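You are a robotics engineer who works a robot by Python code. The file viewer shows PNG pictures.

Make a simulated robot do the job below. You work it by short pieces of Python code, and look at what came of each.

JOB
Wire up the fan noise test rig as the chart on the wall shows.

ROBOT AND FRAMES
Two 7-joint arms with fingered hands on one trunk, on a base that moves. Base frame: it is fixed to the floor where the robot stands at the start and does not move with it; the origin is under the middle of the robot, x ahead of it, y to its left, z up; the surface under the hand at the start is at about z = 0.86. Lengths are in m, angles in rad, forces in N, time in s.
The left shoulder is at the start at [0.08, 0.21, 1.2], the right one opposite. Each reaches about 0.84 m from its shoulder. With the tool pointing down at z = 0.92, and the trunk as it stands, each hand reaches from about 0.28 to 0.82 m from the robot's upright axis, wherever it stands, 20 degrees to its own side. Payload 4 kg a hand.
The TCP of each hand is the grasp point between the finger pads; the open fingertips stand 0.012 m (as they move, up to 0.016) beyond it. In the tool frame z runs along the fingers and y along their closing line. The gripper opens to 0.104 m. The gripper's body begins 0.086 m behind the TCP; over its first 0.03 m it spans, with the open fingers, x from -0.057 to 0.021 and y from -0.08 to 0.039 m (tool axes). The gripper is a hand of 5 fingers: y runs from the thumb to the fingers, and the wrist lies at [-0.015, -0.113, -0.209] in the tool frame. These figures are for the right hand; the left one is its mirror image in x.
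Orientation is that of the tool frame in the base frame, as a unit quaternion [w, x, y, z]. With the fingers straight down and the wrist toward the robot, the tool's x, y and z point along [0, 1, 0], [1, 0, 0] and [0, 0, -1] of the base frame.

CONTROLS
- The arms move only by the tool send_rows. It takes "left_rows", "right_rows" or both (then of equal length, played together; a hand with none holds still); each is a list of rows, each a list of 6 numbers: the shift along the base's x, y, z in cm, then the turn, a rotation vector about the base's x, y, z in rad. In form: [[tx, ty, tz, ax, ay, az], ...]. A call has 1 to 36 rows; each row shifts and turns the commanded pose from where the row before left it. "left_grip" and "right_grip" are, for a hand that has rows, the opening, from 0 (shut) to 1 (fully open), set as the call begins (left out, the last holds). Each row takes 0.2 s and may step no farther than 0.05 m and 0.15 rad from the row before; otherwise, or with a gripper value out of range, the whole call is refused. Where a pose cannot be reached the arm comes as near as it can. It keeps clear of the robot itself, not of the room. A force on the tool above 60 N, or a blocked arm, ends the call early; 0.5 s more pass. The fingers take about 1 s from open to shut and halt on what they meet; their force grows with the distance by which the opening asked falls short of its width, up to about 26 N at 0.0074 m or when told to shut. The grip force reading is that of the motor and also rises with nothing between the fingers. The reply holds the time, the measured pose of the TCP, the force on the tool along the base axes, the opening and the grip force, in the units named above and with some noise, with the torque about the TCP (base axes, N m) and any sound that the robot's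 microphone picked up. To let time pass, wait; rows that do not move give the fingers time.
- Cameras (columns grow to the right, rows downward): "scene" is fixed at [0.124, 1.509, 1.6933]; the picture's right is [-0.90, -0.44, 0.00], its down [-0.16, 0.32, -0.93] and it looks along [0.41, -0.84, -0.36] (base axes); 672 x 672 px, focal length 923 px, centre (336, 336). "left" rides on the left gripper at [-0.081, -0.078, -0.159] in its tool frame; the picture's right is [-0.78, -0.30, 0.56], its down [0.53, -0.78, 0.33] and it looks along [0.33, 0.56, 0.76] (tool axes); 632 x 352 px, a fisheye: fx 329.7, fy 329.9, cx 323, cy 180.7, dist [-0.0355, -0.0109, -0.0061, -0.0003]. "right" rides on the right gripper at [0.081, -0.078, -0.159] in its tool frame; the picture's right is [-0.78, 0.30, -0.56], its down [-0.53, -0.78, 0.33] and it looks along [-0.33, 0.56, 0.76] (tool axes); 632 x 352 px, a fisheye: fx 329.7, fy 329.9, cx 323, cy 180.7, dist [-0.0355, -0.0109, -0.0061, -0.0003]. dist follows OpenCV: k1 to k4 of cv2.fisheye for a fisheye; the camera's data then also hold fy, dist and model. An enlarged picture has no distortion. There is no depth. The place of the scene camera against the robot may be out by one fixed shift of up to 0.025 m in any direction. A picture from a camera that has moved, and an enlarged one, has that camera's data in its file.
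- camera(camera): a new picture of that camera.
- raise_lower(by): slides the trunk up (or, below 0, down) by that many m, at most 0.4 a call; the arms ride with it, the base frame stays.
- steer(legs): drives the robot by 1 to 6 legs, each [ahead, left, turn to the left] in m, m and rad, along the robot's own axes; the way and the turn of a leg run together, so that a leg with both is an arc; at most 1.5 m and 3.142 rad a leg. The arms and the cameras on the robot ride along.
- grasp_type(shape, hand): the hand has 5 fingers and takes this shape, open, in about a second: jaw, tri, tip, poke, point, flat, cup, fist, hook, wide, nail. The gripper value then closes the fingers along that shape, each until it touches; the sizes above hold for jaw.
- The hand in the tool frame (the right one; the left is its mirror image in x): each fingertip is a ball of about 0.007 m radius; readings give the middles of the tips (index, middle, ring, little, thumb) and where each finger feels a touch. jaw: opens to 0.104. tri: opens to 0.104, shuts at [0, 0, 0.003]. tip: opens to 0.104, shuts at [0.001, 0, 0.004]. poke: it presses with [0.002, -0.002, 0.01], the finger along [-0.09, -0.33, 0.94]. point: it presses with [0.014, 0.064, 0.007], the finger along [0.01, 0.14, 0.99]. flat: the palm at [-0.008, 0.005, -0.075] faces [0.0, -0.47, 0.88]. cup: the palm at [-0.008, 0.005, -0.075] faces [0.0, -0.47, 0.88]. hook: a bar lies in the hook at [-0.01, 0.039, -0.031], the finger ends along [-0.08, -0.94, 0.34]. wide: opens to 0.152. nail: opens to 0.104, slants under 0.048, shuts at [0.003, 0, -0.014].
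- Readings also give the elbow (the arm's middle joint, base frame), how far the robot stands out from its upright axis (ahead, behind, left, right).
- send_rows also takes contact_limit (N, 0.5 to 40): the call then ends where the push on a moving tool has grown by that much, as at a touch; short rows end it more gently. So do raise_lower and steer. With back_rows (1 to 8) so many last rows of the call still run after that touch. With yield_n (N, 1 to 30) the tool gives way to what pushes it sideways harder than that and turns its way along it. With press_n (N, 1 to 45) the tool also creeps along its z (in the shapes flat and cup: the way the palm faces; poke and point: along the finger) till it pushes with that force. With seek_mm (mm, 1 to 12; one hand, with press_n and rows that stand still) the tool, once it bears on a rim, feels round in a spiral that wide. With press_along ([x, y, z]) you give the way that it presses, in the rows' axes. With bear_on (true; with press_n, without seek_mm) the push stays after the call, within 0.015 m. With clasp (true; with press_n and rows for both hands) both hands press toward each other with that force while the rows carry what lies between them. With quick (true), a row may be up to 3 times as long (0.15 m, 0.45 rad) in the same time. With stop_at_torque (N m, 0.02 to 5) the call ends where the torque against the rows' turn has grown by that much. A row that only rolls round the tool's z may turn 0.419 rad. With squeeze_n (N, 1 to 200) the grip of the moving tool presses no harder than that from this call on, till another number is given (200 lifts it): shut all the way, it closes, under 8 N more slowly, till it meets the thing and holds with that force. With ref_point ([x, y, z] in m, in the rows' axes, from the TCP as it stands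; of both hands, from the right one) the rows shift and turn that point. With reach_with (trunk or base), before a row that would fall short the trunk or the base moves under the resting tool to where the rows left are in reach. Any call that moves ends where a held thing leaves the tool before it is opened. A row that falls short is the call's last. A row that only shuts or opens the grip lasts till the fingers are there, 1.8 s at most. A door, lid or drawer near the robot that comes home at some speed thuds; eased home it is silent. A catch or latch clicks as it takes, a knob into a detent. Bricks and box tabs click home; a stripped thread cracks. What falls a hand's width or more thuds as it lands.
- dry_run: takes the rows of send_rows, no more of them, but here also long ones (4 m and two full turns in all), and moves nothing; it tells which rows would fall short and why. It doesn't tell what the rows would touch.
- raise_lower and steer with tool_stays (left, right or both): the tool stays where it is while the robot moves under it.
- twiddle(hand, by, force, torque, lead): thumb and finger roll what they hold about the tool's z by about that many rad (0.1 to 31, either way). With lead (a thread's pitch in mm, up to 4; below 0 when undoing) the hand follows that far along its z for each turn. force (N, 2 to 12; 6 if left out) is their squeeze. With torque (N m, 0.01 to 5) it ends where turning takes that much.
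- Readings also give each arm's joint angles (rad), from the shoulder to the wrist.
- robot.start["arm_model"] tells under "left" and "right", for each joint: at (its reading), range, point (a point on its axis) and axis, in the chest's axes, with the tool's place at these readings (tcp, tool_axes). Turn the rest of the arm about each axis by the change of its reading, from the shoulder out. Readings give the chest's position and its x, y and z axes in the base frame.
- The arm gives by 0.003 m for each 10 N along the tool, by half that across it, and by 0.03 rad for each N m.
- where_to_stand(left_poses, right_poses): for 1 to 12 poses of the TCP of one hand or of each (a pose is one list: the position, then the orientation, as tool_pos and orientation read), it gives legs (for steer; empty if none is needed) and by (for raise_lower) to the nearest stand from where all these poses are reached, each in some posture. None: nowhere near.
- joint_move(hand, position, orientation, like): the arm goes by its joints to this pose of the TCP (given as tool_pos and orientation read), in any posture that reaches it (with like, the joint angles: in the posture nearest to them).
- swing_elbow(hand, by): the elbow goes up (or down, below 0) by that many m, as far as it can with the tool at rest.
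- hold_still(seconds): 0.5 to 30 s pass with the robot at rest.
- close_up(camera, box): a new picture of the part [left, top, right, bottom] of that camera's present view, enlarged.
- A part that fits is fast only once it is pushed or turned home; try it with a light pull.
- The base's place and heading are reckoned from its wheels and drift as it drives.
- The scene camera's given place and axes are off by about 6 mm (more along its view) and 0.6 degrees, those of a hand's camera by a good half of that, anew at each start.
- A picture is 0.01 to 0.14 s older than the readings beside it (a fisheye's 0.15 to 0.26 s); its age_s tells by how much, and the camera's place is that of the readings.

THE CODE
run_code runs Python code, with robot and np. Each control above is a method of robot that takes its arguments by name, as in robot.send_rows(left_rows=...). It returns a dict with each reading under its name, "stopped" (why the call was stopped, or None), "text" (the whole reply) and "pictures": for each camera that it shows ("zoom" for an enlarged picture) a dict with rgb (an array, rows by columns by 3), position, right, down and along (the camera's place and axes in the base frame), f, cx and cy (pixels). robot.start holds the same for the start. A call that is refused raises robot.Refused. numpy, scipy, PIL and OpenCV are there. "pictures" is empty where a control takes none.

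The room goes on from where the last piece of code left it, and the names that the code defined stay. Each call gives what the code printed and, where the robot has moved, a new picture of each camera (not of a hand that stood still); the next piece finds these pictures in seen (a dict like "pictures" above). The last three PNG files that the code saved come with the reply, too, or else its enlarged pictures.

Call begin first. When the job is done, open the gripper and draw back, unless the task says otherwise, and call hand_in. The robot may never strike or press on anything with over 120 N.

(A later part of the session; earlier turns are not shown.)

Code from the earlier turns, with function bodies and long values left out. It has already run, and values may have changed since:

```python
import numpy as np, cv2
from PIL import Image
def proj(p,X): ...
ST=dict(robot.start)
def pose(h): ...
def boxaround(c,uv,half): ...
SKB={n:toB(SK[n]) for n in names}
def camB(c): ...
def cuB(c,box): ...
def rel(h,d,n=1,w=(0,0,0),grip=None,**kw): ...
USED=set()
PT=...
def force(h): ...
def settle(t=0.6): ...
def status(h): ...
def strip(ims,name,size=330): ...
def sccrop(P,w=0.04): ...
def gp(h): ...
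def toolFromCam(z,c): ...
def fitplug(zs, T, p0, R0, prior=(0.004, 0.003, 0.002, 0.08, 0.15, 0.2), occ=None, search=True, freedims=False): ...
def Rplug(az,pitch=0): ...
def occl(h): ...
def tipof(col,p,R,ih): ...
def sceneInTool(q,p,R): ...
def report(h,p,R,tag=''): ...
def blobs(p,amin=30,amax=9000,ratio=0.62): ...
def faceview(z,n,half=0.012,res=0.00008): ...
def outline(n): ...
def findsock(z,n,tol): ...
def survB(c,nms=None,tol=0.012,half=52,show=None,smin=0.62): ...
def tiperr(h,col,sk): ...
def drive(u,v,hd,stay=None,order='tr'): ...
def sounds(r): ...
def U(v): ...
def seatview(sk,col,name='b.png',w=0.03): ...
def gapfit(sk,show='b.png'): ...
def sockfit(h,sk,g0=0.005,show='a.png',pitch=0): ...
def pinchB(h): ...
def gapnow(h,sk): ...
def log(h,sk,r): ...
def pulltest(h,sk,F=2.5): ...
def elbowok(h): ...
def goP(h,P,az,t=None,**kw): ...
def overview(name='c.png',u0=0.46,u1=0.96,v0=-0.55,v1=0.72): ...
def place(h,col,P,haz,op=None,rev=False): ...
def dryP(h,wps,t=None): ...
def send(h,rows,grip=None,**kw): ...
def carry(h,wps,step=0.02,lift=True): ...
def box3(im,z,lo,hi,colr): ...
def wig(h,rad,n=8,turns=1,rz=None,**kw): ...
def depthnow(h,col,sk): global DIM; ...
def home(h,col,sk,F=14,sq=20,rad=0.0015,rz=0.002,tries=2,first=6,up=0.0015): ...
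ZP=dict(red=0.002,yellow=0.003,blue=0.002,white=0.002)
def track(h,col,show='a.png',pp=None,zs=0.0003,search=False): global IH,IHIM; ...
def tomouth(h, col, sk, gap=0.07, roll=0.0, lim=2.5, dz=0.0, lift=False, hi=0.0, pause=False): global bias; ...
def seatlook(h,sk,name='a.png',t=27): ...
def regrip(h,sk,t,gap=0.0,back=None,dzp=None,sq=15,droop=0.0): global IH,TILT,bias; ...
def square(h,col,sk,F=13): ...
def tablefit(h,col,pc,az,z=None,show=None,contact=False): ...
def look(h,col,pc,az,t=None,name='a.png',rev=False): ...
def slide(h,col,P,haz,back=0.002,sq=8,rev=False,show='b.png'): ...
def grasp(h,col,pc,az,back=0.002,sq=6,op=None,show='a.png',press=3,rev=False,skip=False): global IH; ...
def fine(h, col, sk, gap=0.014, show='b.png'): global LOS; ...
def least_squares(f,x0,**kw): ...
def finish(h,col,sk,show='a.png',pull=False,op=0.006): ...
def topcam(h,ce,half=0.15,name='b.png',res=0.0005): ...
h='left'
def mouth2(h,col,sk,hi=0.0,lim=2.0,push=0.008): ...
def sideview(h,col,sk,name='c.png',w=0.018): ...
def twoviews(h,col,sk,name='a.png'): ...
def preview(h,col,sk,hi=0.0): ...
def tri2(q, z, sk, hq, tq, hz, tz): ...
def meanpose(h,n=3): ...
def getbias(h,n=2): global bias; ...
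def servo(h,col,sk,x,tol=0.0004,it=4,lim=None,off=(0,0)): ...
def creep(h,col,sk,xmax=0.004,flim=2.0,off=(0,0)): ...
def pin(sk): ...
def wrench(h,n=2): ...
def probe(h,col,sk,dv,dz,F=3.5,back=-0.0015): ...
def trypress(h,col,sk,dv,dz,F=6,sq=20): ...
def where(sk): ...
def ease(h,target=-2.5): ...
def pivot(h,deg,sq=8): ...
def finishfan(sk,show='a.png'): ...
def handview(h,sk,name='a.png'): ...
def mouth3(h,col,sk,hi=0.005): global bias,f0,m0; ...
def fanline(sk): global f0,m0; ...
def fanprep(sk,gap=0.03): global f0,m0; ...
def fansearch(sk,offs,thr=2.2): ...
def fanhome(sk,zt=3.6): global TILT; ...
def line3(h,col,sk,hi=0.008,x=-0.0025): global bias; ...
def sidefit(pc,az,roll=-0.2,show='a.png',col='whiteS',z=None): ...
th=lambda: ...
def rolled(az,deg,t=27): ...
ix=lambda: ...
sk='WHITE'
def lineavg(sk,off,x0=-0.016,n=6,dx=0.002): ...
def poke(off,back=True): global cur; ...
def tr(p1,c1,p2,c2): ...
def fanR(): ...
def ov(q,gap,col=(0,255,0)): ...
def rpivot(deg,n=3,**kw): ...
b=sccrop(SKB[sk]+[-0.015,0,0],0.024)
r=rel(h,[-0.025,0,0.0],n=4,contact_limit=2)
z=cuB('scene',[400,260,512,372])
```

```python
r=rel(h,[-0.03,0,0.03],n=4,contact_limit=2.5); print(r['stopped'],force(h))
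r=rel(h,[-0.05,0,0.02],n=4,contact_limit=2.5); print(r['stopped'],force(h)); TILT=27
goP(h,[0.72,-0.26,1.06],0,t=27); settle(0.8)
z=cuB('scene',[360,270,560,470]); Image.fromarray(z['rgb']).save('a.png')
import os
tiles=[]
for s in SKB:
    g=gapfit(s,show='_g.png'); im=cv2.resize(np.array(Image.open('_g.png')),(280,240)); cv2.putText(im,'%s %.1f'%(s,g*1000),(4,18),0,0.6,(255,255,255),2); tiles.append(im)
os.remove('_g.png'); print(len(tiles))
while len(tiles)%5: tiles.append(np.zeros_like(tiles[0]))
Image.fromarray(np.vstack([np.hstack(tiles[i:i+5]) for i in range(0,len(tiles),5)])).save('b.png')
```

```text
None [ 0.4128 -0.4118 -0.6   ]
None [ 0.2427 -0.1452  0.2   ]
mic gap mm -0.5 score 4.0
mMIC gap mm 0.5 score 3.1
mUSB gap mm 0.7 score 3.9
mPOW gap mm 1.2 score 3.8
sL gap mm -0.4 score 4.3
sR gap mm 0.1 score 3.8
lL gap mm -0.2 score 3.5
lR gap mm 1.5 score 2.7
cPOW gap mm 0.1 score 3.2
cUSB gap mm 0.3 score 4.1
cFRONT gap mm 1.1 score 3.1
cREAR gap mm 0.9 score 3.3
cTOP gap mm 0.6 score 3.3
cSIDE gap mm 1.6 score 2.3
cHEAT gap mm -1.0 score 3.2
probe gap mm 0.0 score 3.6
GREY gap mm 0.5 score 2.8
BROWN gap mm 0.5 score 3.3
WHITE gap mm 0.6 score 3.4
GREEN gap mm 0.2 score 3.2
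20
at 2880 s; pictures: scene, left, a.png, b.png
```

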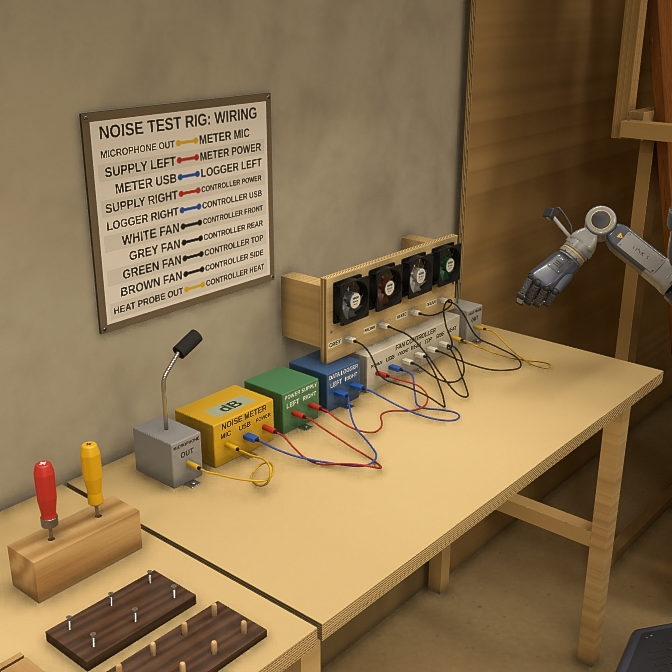

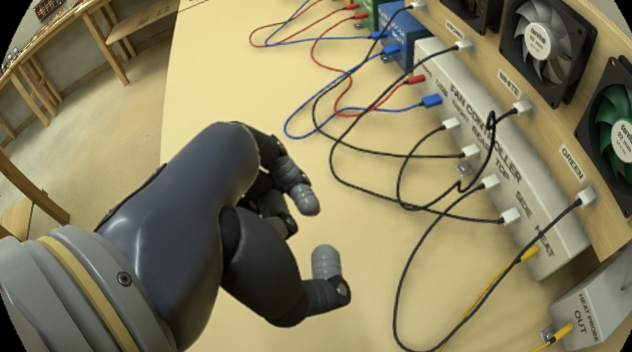

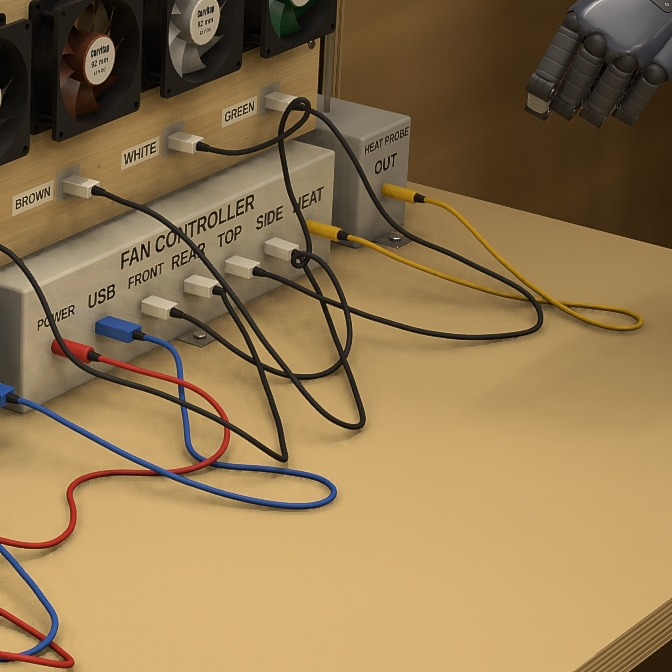

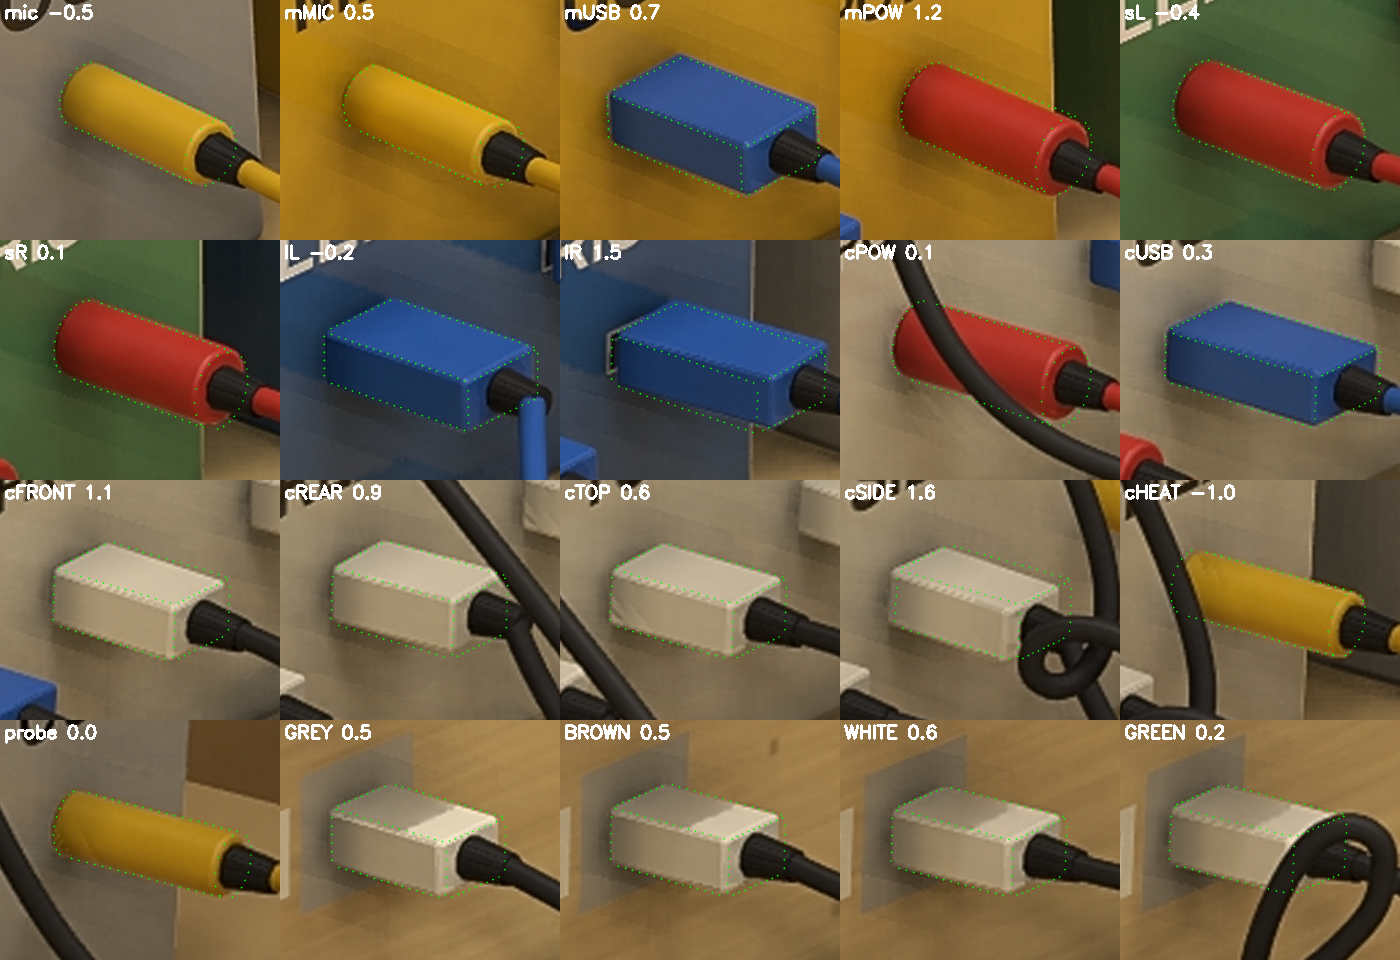

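```python
print({k:SKB[k].round(4) for k in ('lL','lR','mPOW','mUSB','cPOW')})
a=sccrop(SKB['lR']-[0.012,0,0],0.025); b=sccrop(SKB['lL']-[0.012,0,0],0.025)
goP(h,[0.74,-0.05,1.07],0,t=27); 
dryP(h,[([0.80,0.13,1.05],0)])
strip([a,b],'b.png',600)
```

```text
{'lL': array([0.9407, 0.1365, 0.9012]), 'lR': array([0.9407, 0.0865, 0.9012]), 'mPOW': array([0.9407, 0.3564, 0.9012]), 'mUSB': array([0.9407, 0.4063, 0.9012]), 'cPOW': array([ 0.9407, -0.0035,  0.9012])}
2 every row is in reach
at 2882 s; pictures: scene, left, b.png
```

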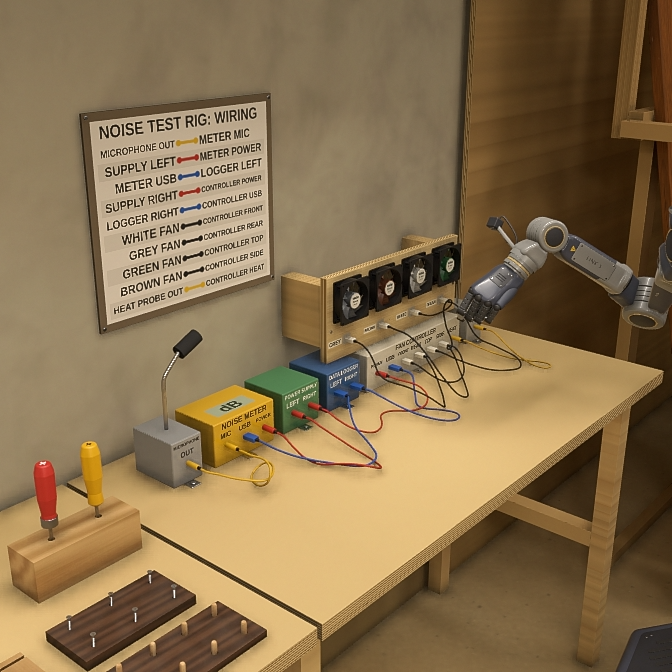

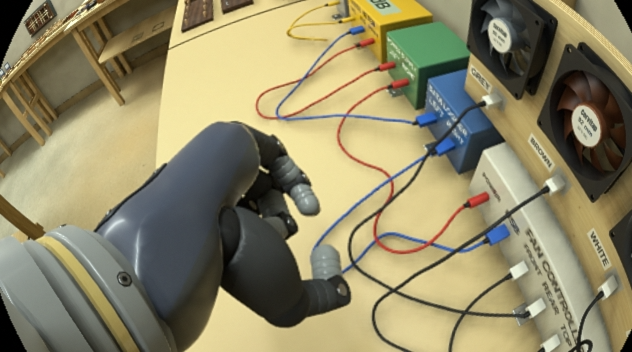

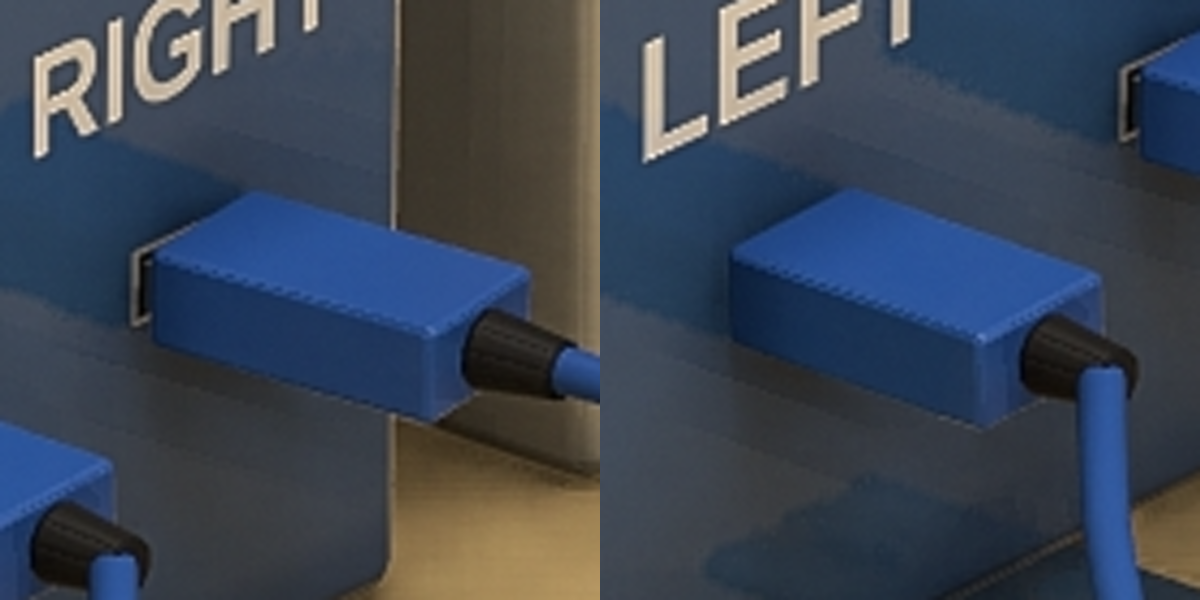

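```python
dryP(h,[([0.78,0.15,1.03],0),([0.885,0.18,0.975],0)])
goP(h,[0.78,0.16,1.04],0); goP(h,[0.885,0.185,0.975],0,step=0.015); settle(0.8); print(elbowok(h),force(h),camB(h)['position'])
L=camB(h); a=cuB(h,boxaround(h,proj(L,SKB['lR']-[0.012,0,0]),36)); b=cuB(h,boxaround(h,proj(L,SKB['lL']-[0.012,0,0]),36)); strip([a,b],'b.png',632)
```

```text
4 every row is in reach
[ 0.6114 -0.1661  1.1142] [0.4849 0.1219 0.4   ] [0.8828 0.1049 1.1496]
at 2888 s; pictures: scene, left, b.png
```

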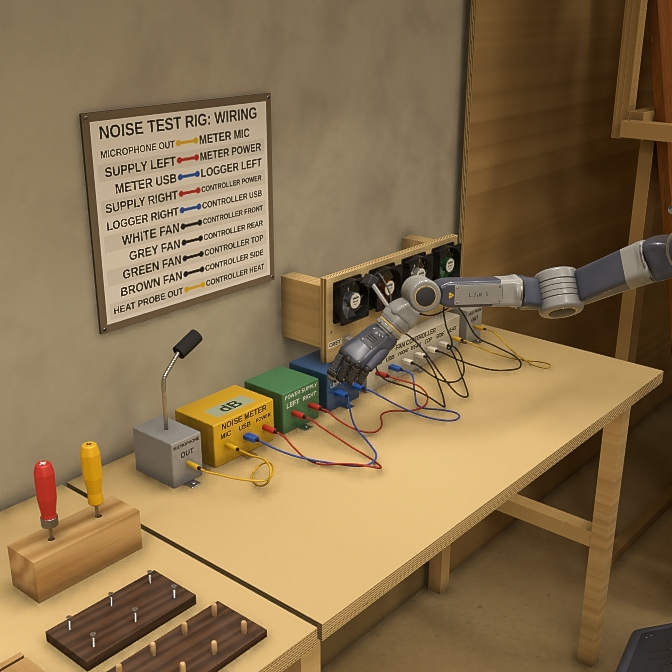

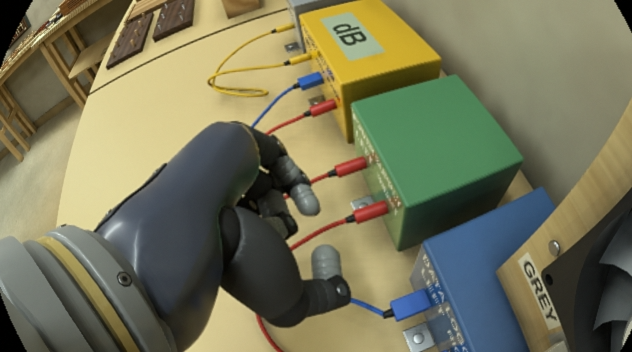

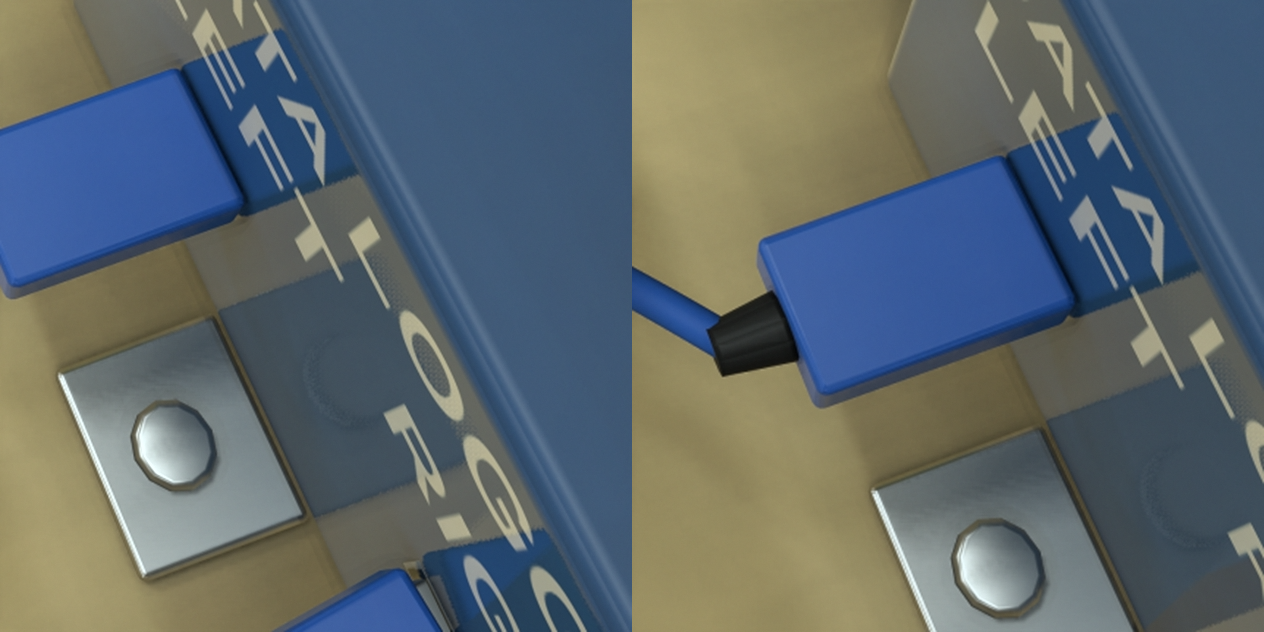

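```python
goP(h,[0.895,0.145,0.98],0,step=0.012); settle(0.8); print(elbowok(h),force(h),camB(h)['position'])
L=camB(h); a=cuB(h,boxaround(h,proj(L,SKB['lR']-[0.012,0,0]),36)); Image.fromarray(a['rgb']).save('b.png')
T=PT['blue']; pf,Rf,ims,info=fitplug([a],T,SKB['lR']-[0.001,0,0],Rplug(6),prior=(0.004,0.004,0.0005,0.1,0.1,0.3))
print((pf-SKB['lR'])*1000,np.degrees(np.arctan2(Rf[1,0],Rf[0,0])),np.degrees(np.arcsin(Rf[2,0])),info['inl']); Image.fromarray(ims[0]).save('a.png')
```

```text
[ 0.6095 -0.1932  1.1129] [ 0.557   0.6555 -0.4   ] [0.8978 0.0652 1.1543]
[1.712  0.3165 0.2213] 6.12892704408892 4.610496827339029 0.8969072164948454
at 2890 s; pictures: scene, left, b.png, a.png
```

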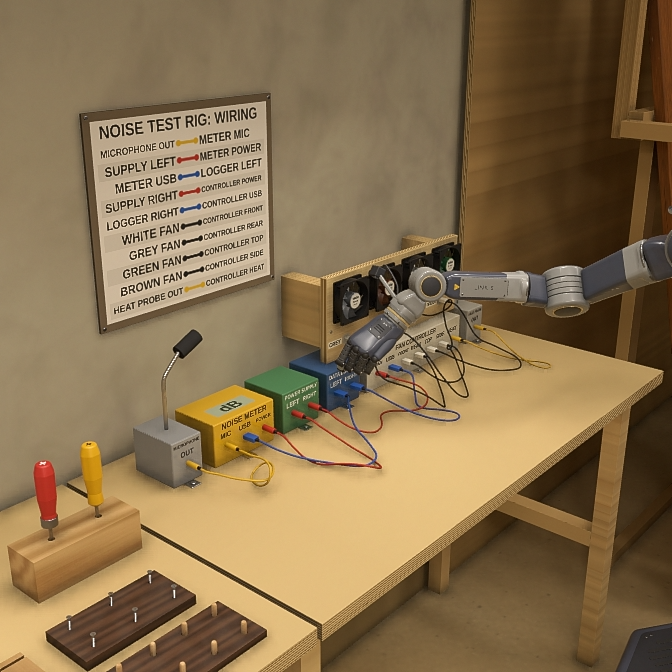

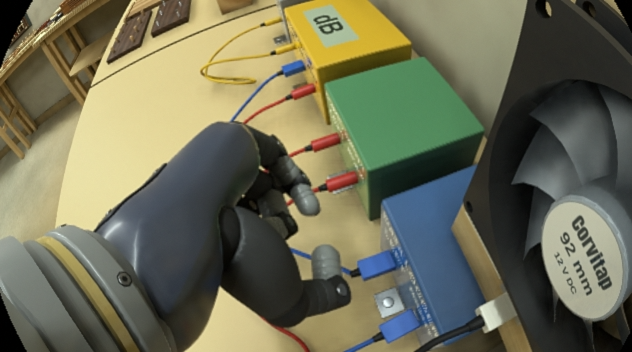

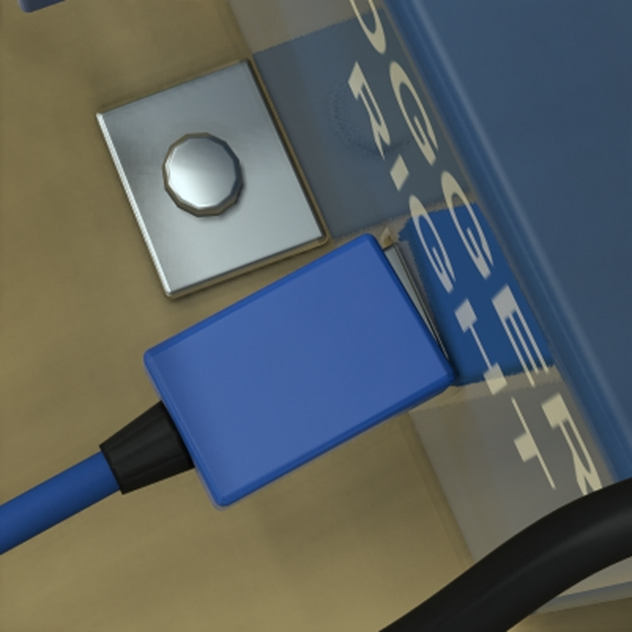

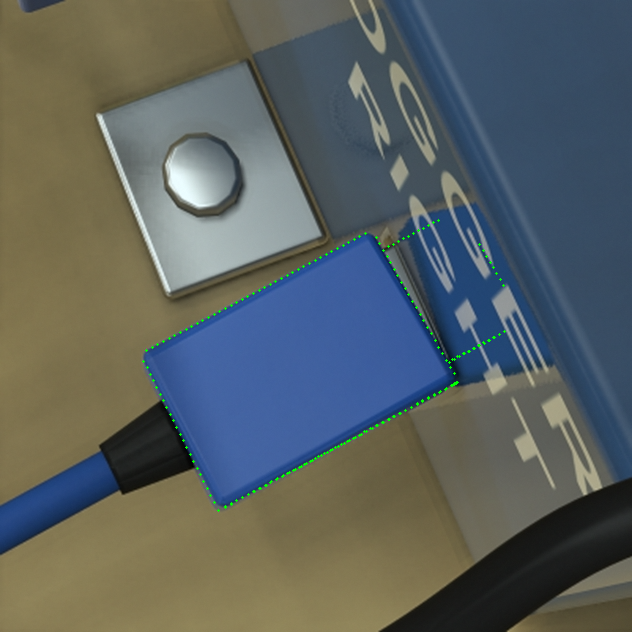

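```python
print(ZP)
goP(h,[0.84,0.15,0.985],0,step=0.015)
dryP(h,[([0.86,0.11,0.93],3),([0.925,0.0865,0.925],3),([0.935,0.0865,0.904],3)])
L=camB(h); zs=cuB('scene',[320,325,440,445]); zh=cuB(h,boxaround(h,proj(L,np.array([0.89,0.06,0.93])),130)); strip([zs,zh],'b.png',632)
```

```text
{'red': 0.002, 'yellow': 0.003, 'blue': 0.0038, 'white': 0.0034}
3 every row is in reach
at 2891 s; pictures: scene, left, b.png
```

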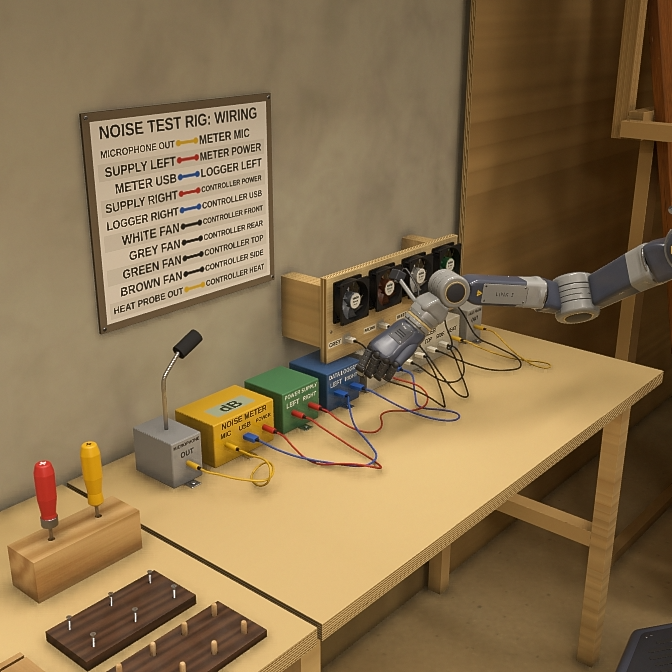

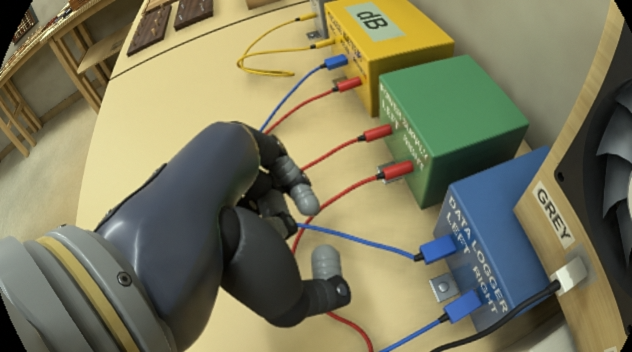

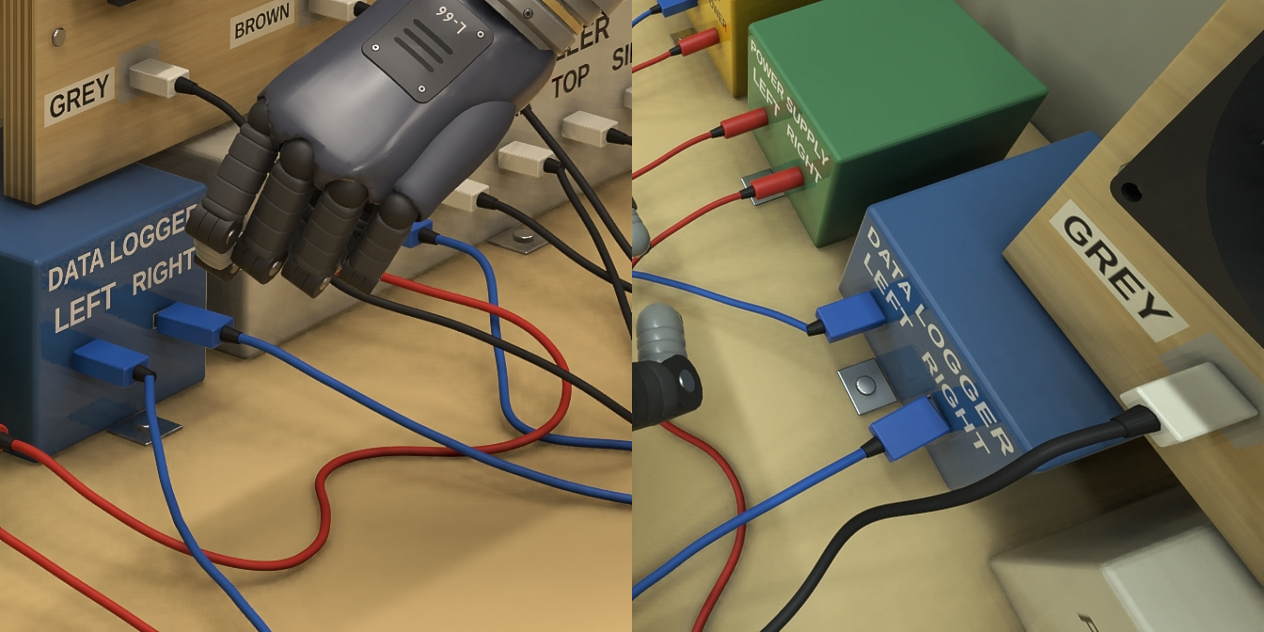

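```python
sk='lR'; col='blue'; T=PT[col]; TILT=27
rel(h,[0,0,0],n=3,grip=(T['w']+0.008)/0.104)
goP(h,[0.855,0.12,0.935],3,step=0.012); goP(h,[0.90,0.112,0.93],3,step=0.01); settle(0.5); f0,m0=wrench(h,2)
r=rel(h,[0.008,-0.024,0],n=6,contact_limit=3); print(r['stopped'],force(h)); settle(0.6)
def plugnow(show='a.png',yaw=6):
    L=camB(h); a=cuB(h,boxaround(h,proj(L,SKB[sk]-[0.012,0,0]),45)); p,R=toolFromCam(a,h); oc=[(p+R@c_,r_) for c_,r_ in occl(h)]
    pf,Rf,ims,info=fitplug([a],T,SKB[sk]+[0.001,0,0],Rplug(yaw),prior=(0.004,0.004,0.0005,0.05,0.05,0.3),occ=oc)
    pin_=p+R@gp(h); print('front',((pf-SKB[sk])*1000).round(1),'yaw %.1f pitch %.1f inl %.2f'%(np.degrees(np.arctan2(Rf[1,0],Rf[0,0])),np.degrees(np.arcsin(Rf[2,0])),info['inl']),'pinch-front',((pin_-pf)*1000).round(1))
    Image.fromarray(ims[0]).save(show); return pf,Rf,pin_
pf,Rf,pn=plugnow()
zs=cuB('scene',[320,325,440,445]); Image.fromarray(zs['rgb']).save('b.png')
```

```text
None [-0.6789 -0.1706 -0.8   ]
front [ 0.5 -0.6 -0.4] yaw 6.5 pitch 2.3 inl 0.88 pinch-front [-33.4   1.2  28.8]
at 2899 s; pictures: scene, left, a.png, b.png
```

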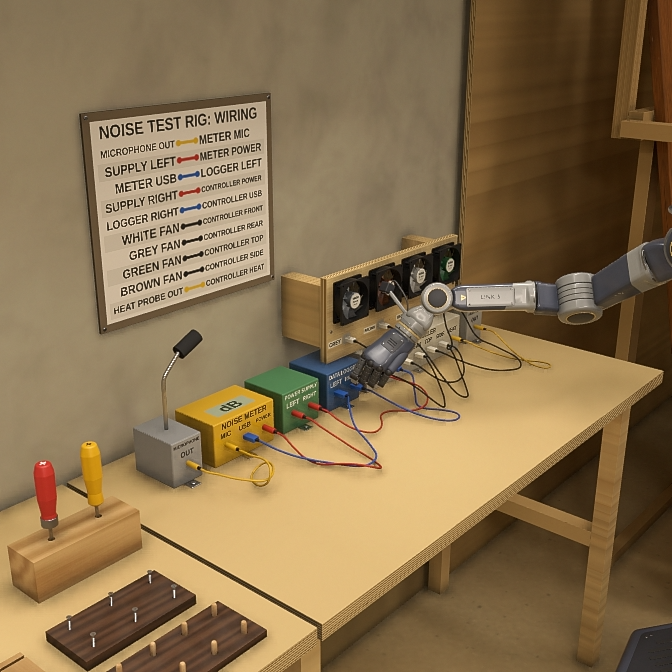

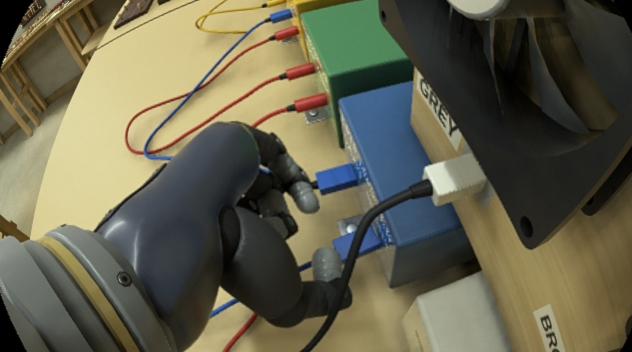

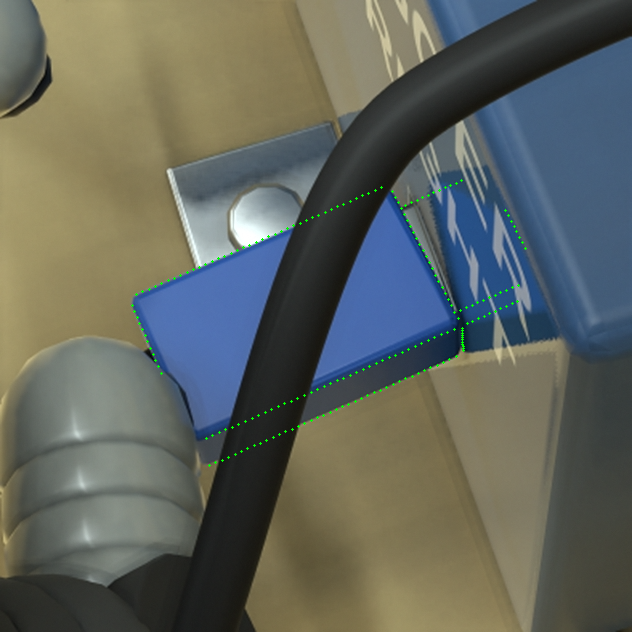

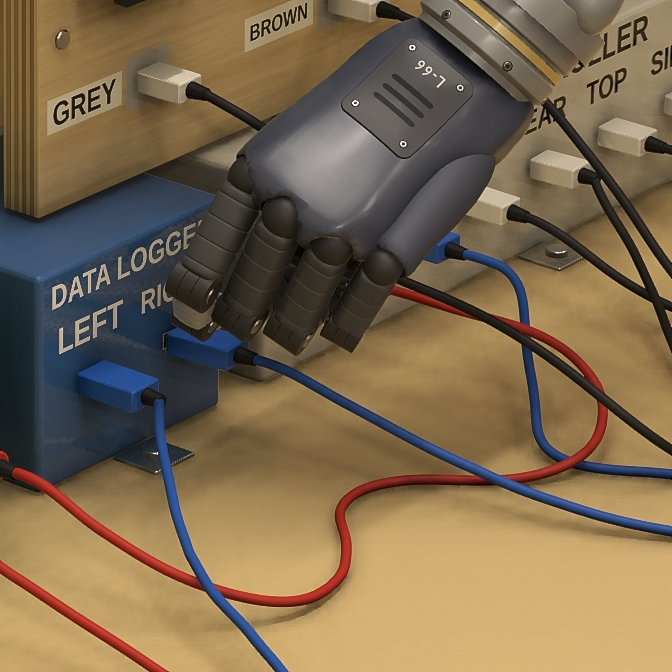

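```python
G=pf-Rf[:,0]*0.018+[0,0,0.002]; d=G-pn; print(d)
rel(h,[d[0],d[1],-0.008],n=4); r=rel(h,[0,0,d[2]+0.008],n=8,contact_limit=3); print(r['stopped'],force(h)); settle(0.6)
pf,Rf,pn=plugnow(); status(h)
zs=sccrop(SKB[sk]+[-0.02,0.025,0.01],0.05); Image.fromarray(zs['rgb']).save('b.png')
```

```text
[ 0.0155 -0.0033 -0.0275]
None [0.291  0.0731 0.5   ]
front [-0.6  0.6  0.2] yaw 6.5 pitch 1.6 inl 0.78 pinch-front [-17.9  -3.3   2.4]
left open 0.0242 grip 0.1 tips [-0.0022, 0.02, -0.0136] [-0.0024, -0.0199, -0.0152] touch None F [ 1.3 -0.3  0.5]
at 2902 s; pictures: scene, left, a.png, b.png
```

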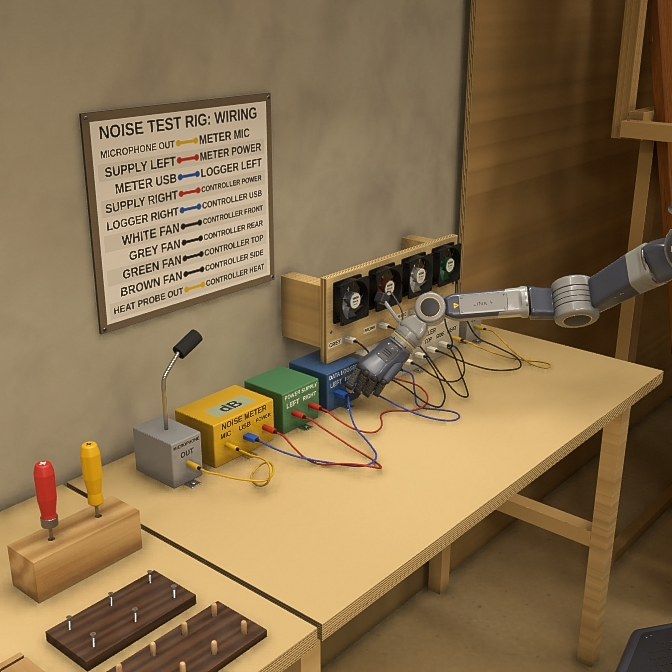

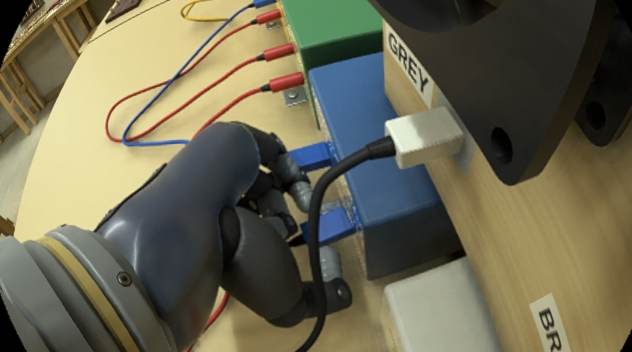

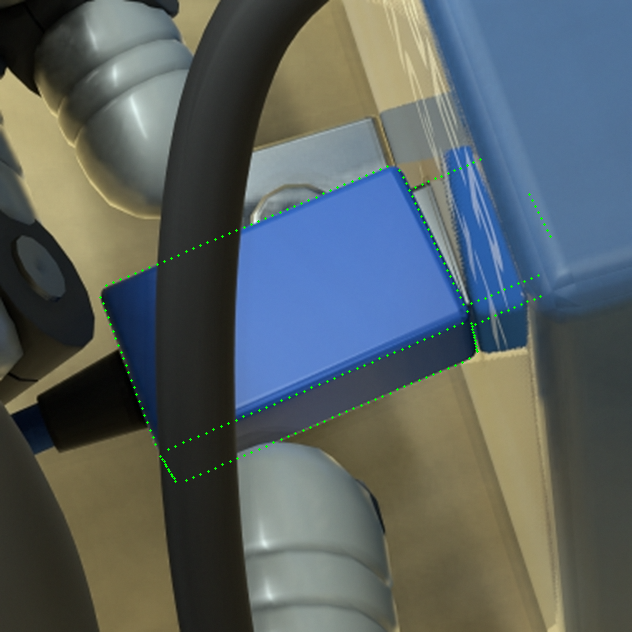

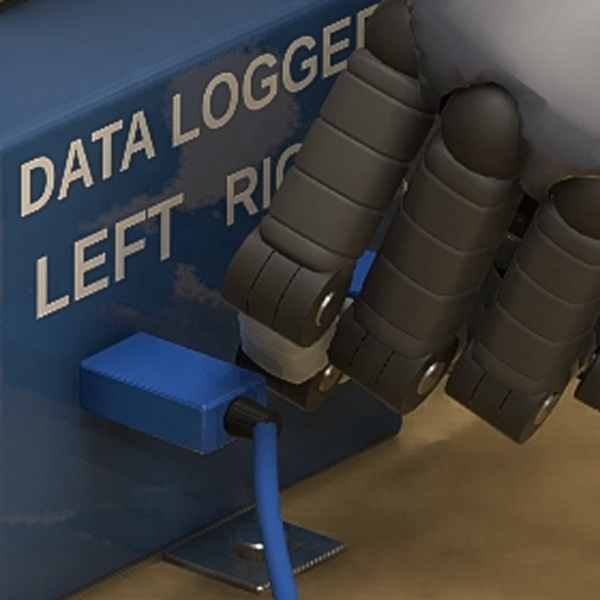

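```python
rel(h,[0,0.0016,0],n=1); f0,m0=wrench(h,1)
r=rel(h,[0,0,0],n=7,grip=0.0,squeeze_n=15); print(sounds(r)); status(h); pf,Rf,pn=plugnow('c.png',yaw=4)
p_,R_=pose(h)
r=rel(h,[0,0.0012,0],n=3,w=(0,0,np.radians(-3)),ref_point=[float(x) for x in R_@gp(h)]); print(sounds(r),force(h)); settle(0.5); pf,Rf,pn=plugnow('b.png',yaw=2)
r=wig(h,0.0007,n=6,press_n=13,press_along=U([1,0,0]),grip=0.0,squeeze_n=20); print(sounds(r),r['stopped']); f=wrench(h,1)[0]-f0; print(f); status(h); pf,Rf,pn=plugnow('a.png',yaw=1)
```

```text
[]
left open 0.0088 grip 14.4 tips [-0.0076, 0.0117, -0.0116] [-0.0028, -0.0137, -0.0144] touch [[-0.0098, 0.007, -0.0083], None, None, None, [-0.0064, -0.0089, -0.011]] F [-2.8  3.9 -0.3]
front [ 0.6  1.1 -0.3] yaw -5.3 pitch -2.2 inl 0.76 pinch-front [-19.1   0.6   1.5]
[] [-1.0227  3.2487  0.    ]
front [0.2 1.9 0. ] yaw -6.7 pitch -0.5 inl 0.82 pinch-front [-19.    1.1   1.9]
[] None
[-11.8273   0.987   -0.39  ]
left open 0.0089 grip 19.9 tips [-0.0024, 0.0127, -0.0118] [0.0006, -0.013, -0.017] touch [[-0.0034, 0.0081, -0.01], None, None, None, [-0.0001, -0.0088, -0.012]] F [-12.1  -0.3   0. ]
front [ 0.3 -0.7 -0.5] yaw -4.6 pitch 3.7 inl 0.82 pinch-front [-15.1   0.1   0.5]
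at 2909 s; pictures: scene, left, c.png, b.png, a.png
```

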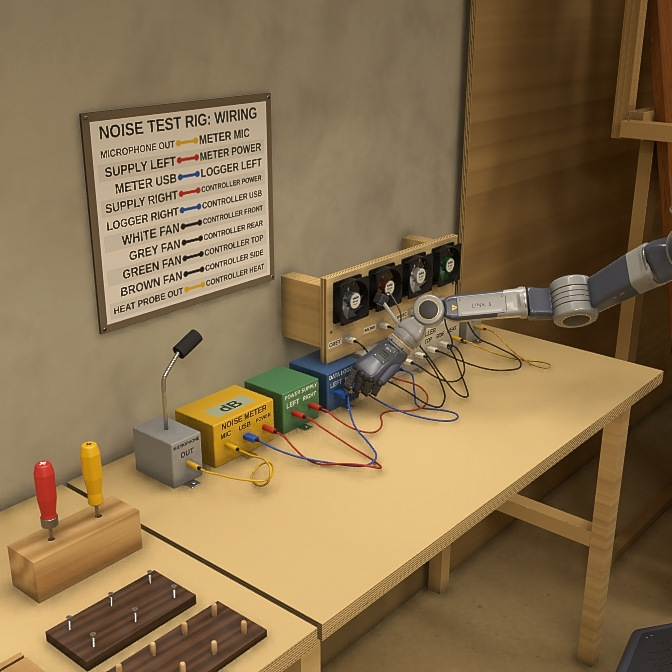

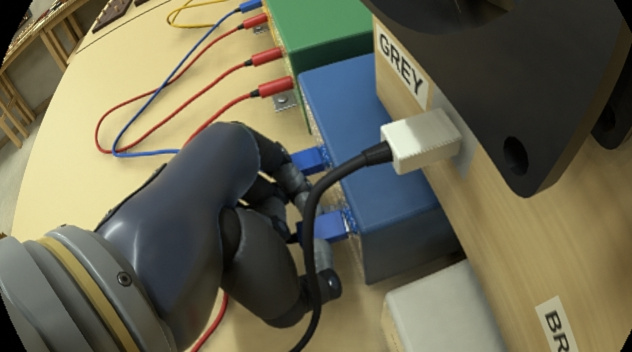

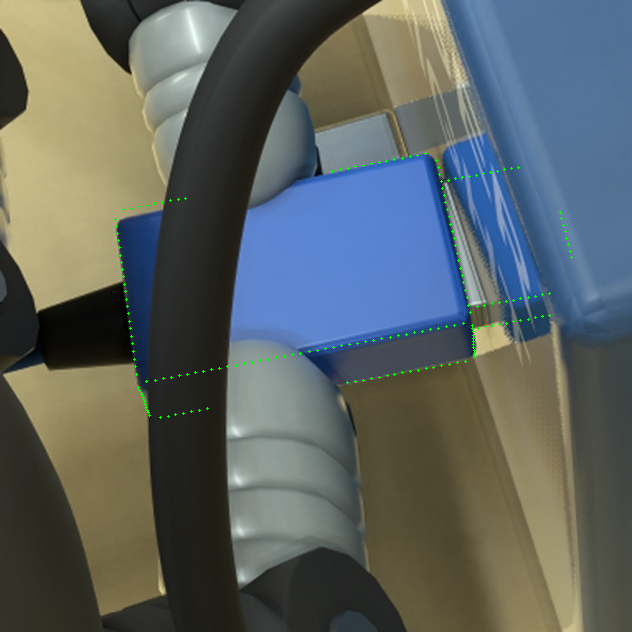

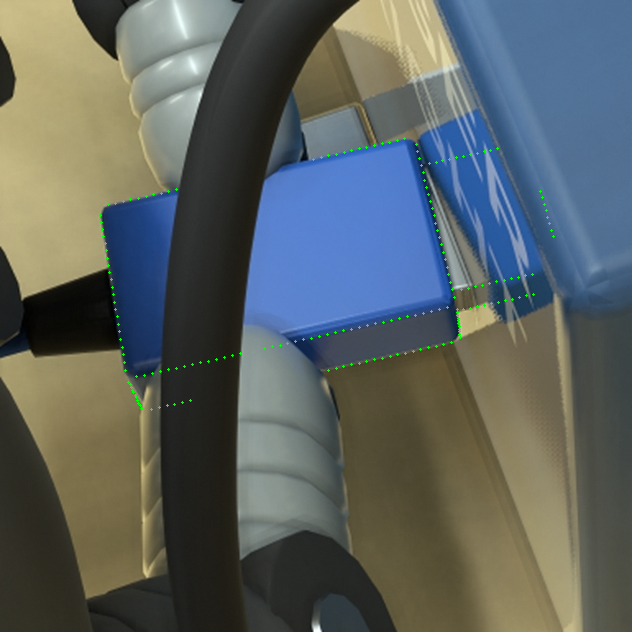

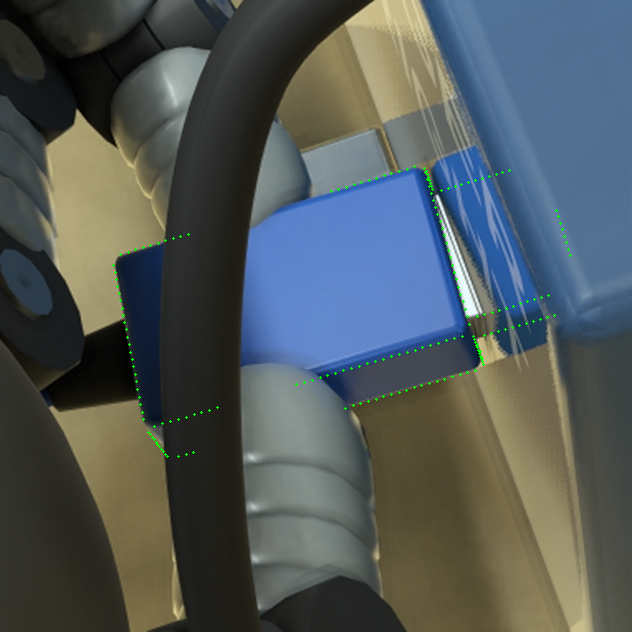

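```python
for k in range(4):
    yaw=np.degrees(np.arctan2(Rf[1,0],Rf[0,0]))
    if abs(yaw)<1.2: break
    r=rel(h,[0,np.clip(np.radians(yaw)*0.015,-0.0012,0.0012),0.0003 if k==0 else 0],n=3,press_n=12,press_along=U([1,0,0]),grip=0.0,squeeze_n=20); settle(0.5); print(sounds(r),(wrench(h,1)[0]-f0).round(1))
    pf,Rf,pn=plugnow('a.png',yaw=yaw/2)
status(h)
```

```text
[] [-10.9   2.1  -0.6]
front [ 0.3 -1.2  0. ] yaw -6.1 pitch 2.3 inl 0.60 pinch-front [-15.2   0.3   0.2]
[] [-10.9   5.   -0.4]
front [ 0.5  1.7 -0.4] yaw -3.4 pitch 3.9 inl 0.83 pinch-front [-15.3  -0.2  -0. ]
[] [-12.6   4.7  -0.8]
front [ 0.5  1.8 -0.7] yaw -3.0 pitch 3.9 inl 0.88 pinch-front [-15.1  -0.4   0.1]
[] [-10.8   6.2  -0.3]
front [0.8 1.2 0.2] yaw -2.0 pitch 1.9 inl 0.84 pinch-front [-15.2  -1.1   0.8]
left open 0.0089 grip 19.7 tips [-0.0024, 0.0127, -0.0118] [0.0006, -0.013, -0.017] touch [[-0.0046, 0.0074, -0.0089], None, None, None, [0.0006, -0.0085, -0.0123]] F [-11.7   3.8   0.4]
at 2917 s; pictures: scene, a.png
```

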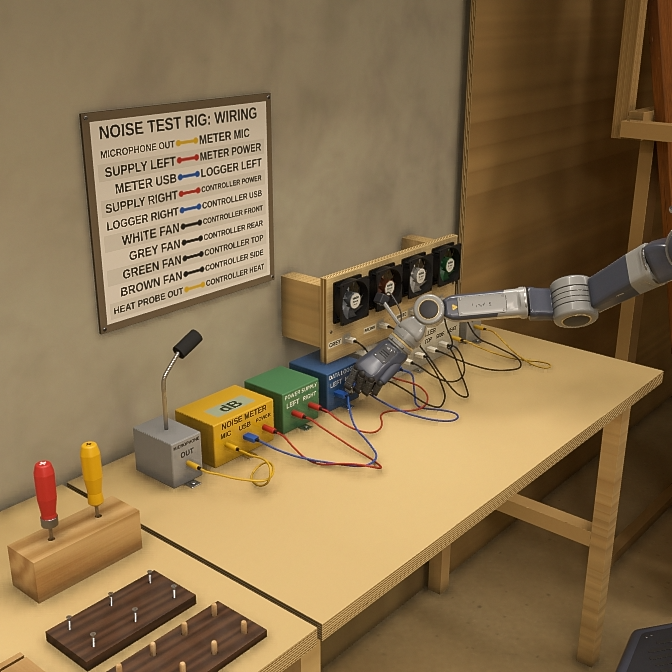

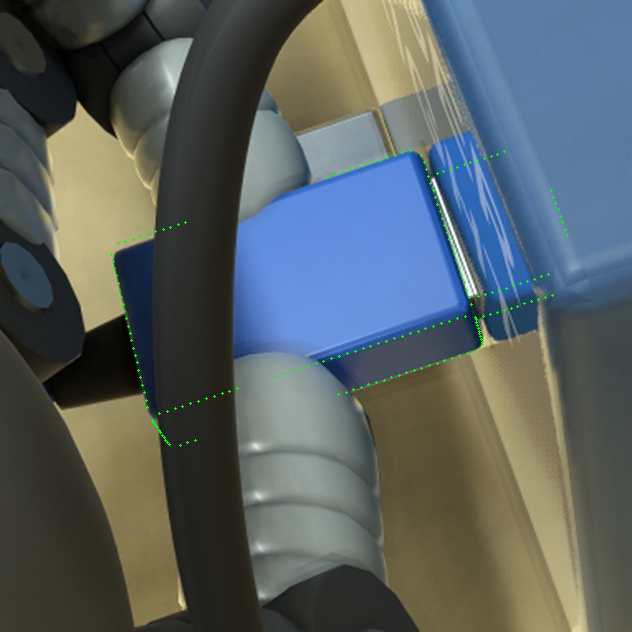

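```python
r=rel(h,[0,0.0006,0.0013],n=4,press_n=9,press_along=U([1,0,0]),grip=0.0,squeeze_n=14); print(sounds(r),(wrench(h,1)[0]-f0).round(1)); pf,Rf,pn=plugnow('c.png',yaw=-1)
f=ease(h,0.0); print(f.round(1)); pf,Rf,pn=plugnow('b.png',yaw=-1)
for k in range(8):
    f=wrench(h,1)[0]-f0
    if f[0]>2.3: break
    r=rel(h,[-0.0006,0,0],n=1); 
    if sounds(r): print(sounds(r))
print('pull',k,f.round(1)); pf,Rf,pn=plugnow('a.png',yaw=-1); status(h)
```

```text
[] [-6.6  4.6 -0.8]
front [ 1.1  0.5 -1.1] yaw -0.2 pitch -1.5 inl 0.74 pinch-front [-14.5  -2.    2.2]
[ 0.7  0.2 -0.7]
front [ 1.1  1.2 -0.2] yaw -0.2 pitch -1.4 inl 0.89 pinch-front [-15.7  -1.5   3.4]
pull 1 [ 3.4  1.1 -0.4]
front [1.2 1.  0.1] yaw -0.3 pitch -0.8 inl 0.89 pinch-front [-16.3  -1.4   3.2]
left open 0.0081 grip 13.6 tips [-0.0024, 0.0127, -0.0118] [-0.0014, -0.0142, -0.0148] touch [[-0.0031, 0.007, -0.0102], None, None, None, [-0.0007, -0.0093, -0.0118]] F [ 2.4 -1.4 -0.5]
at 2925 s; pictures: scene, c.png, b.png, a.png
```

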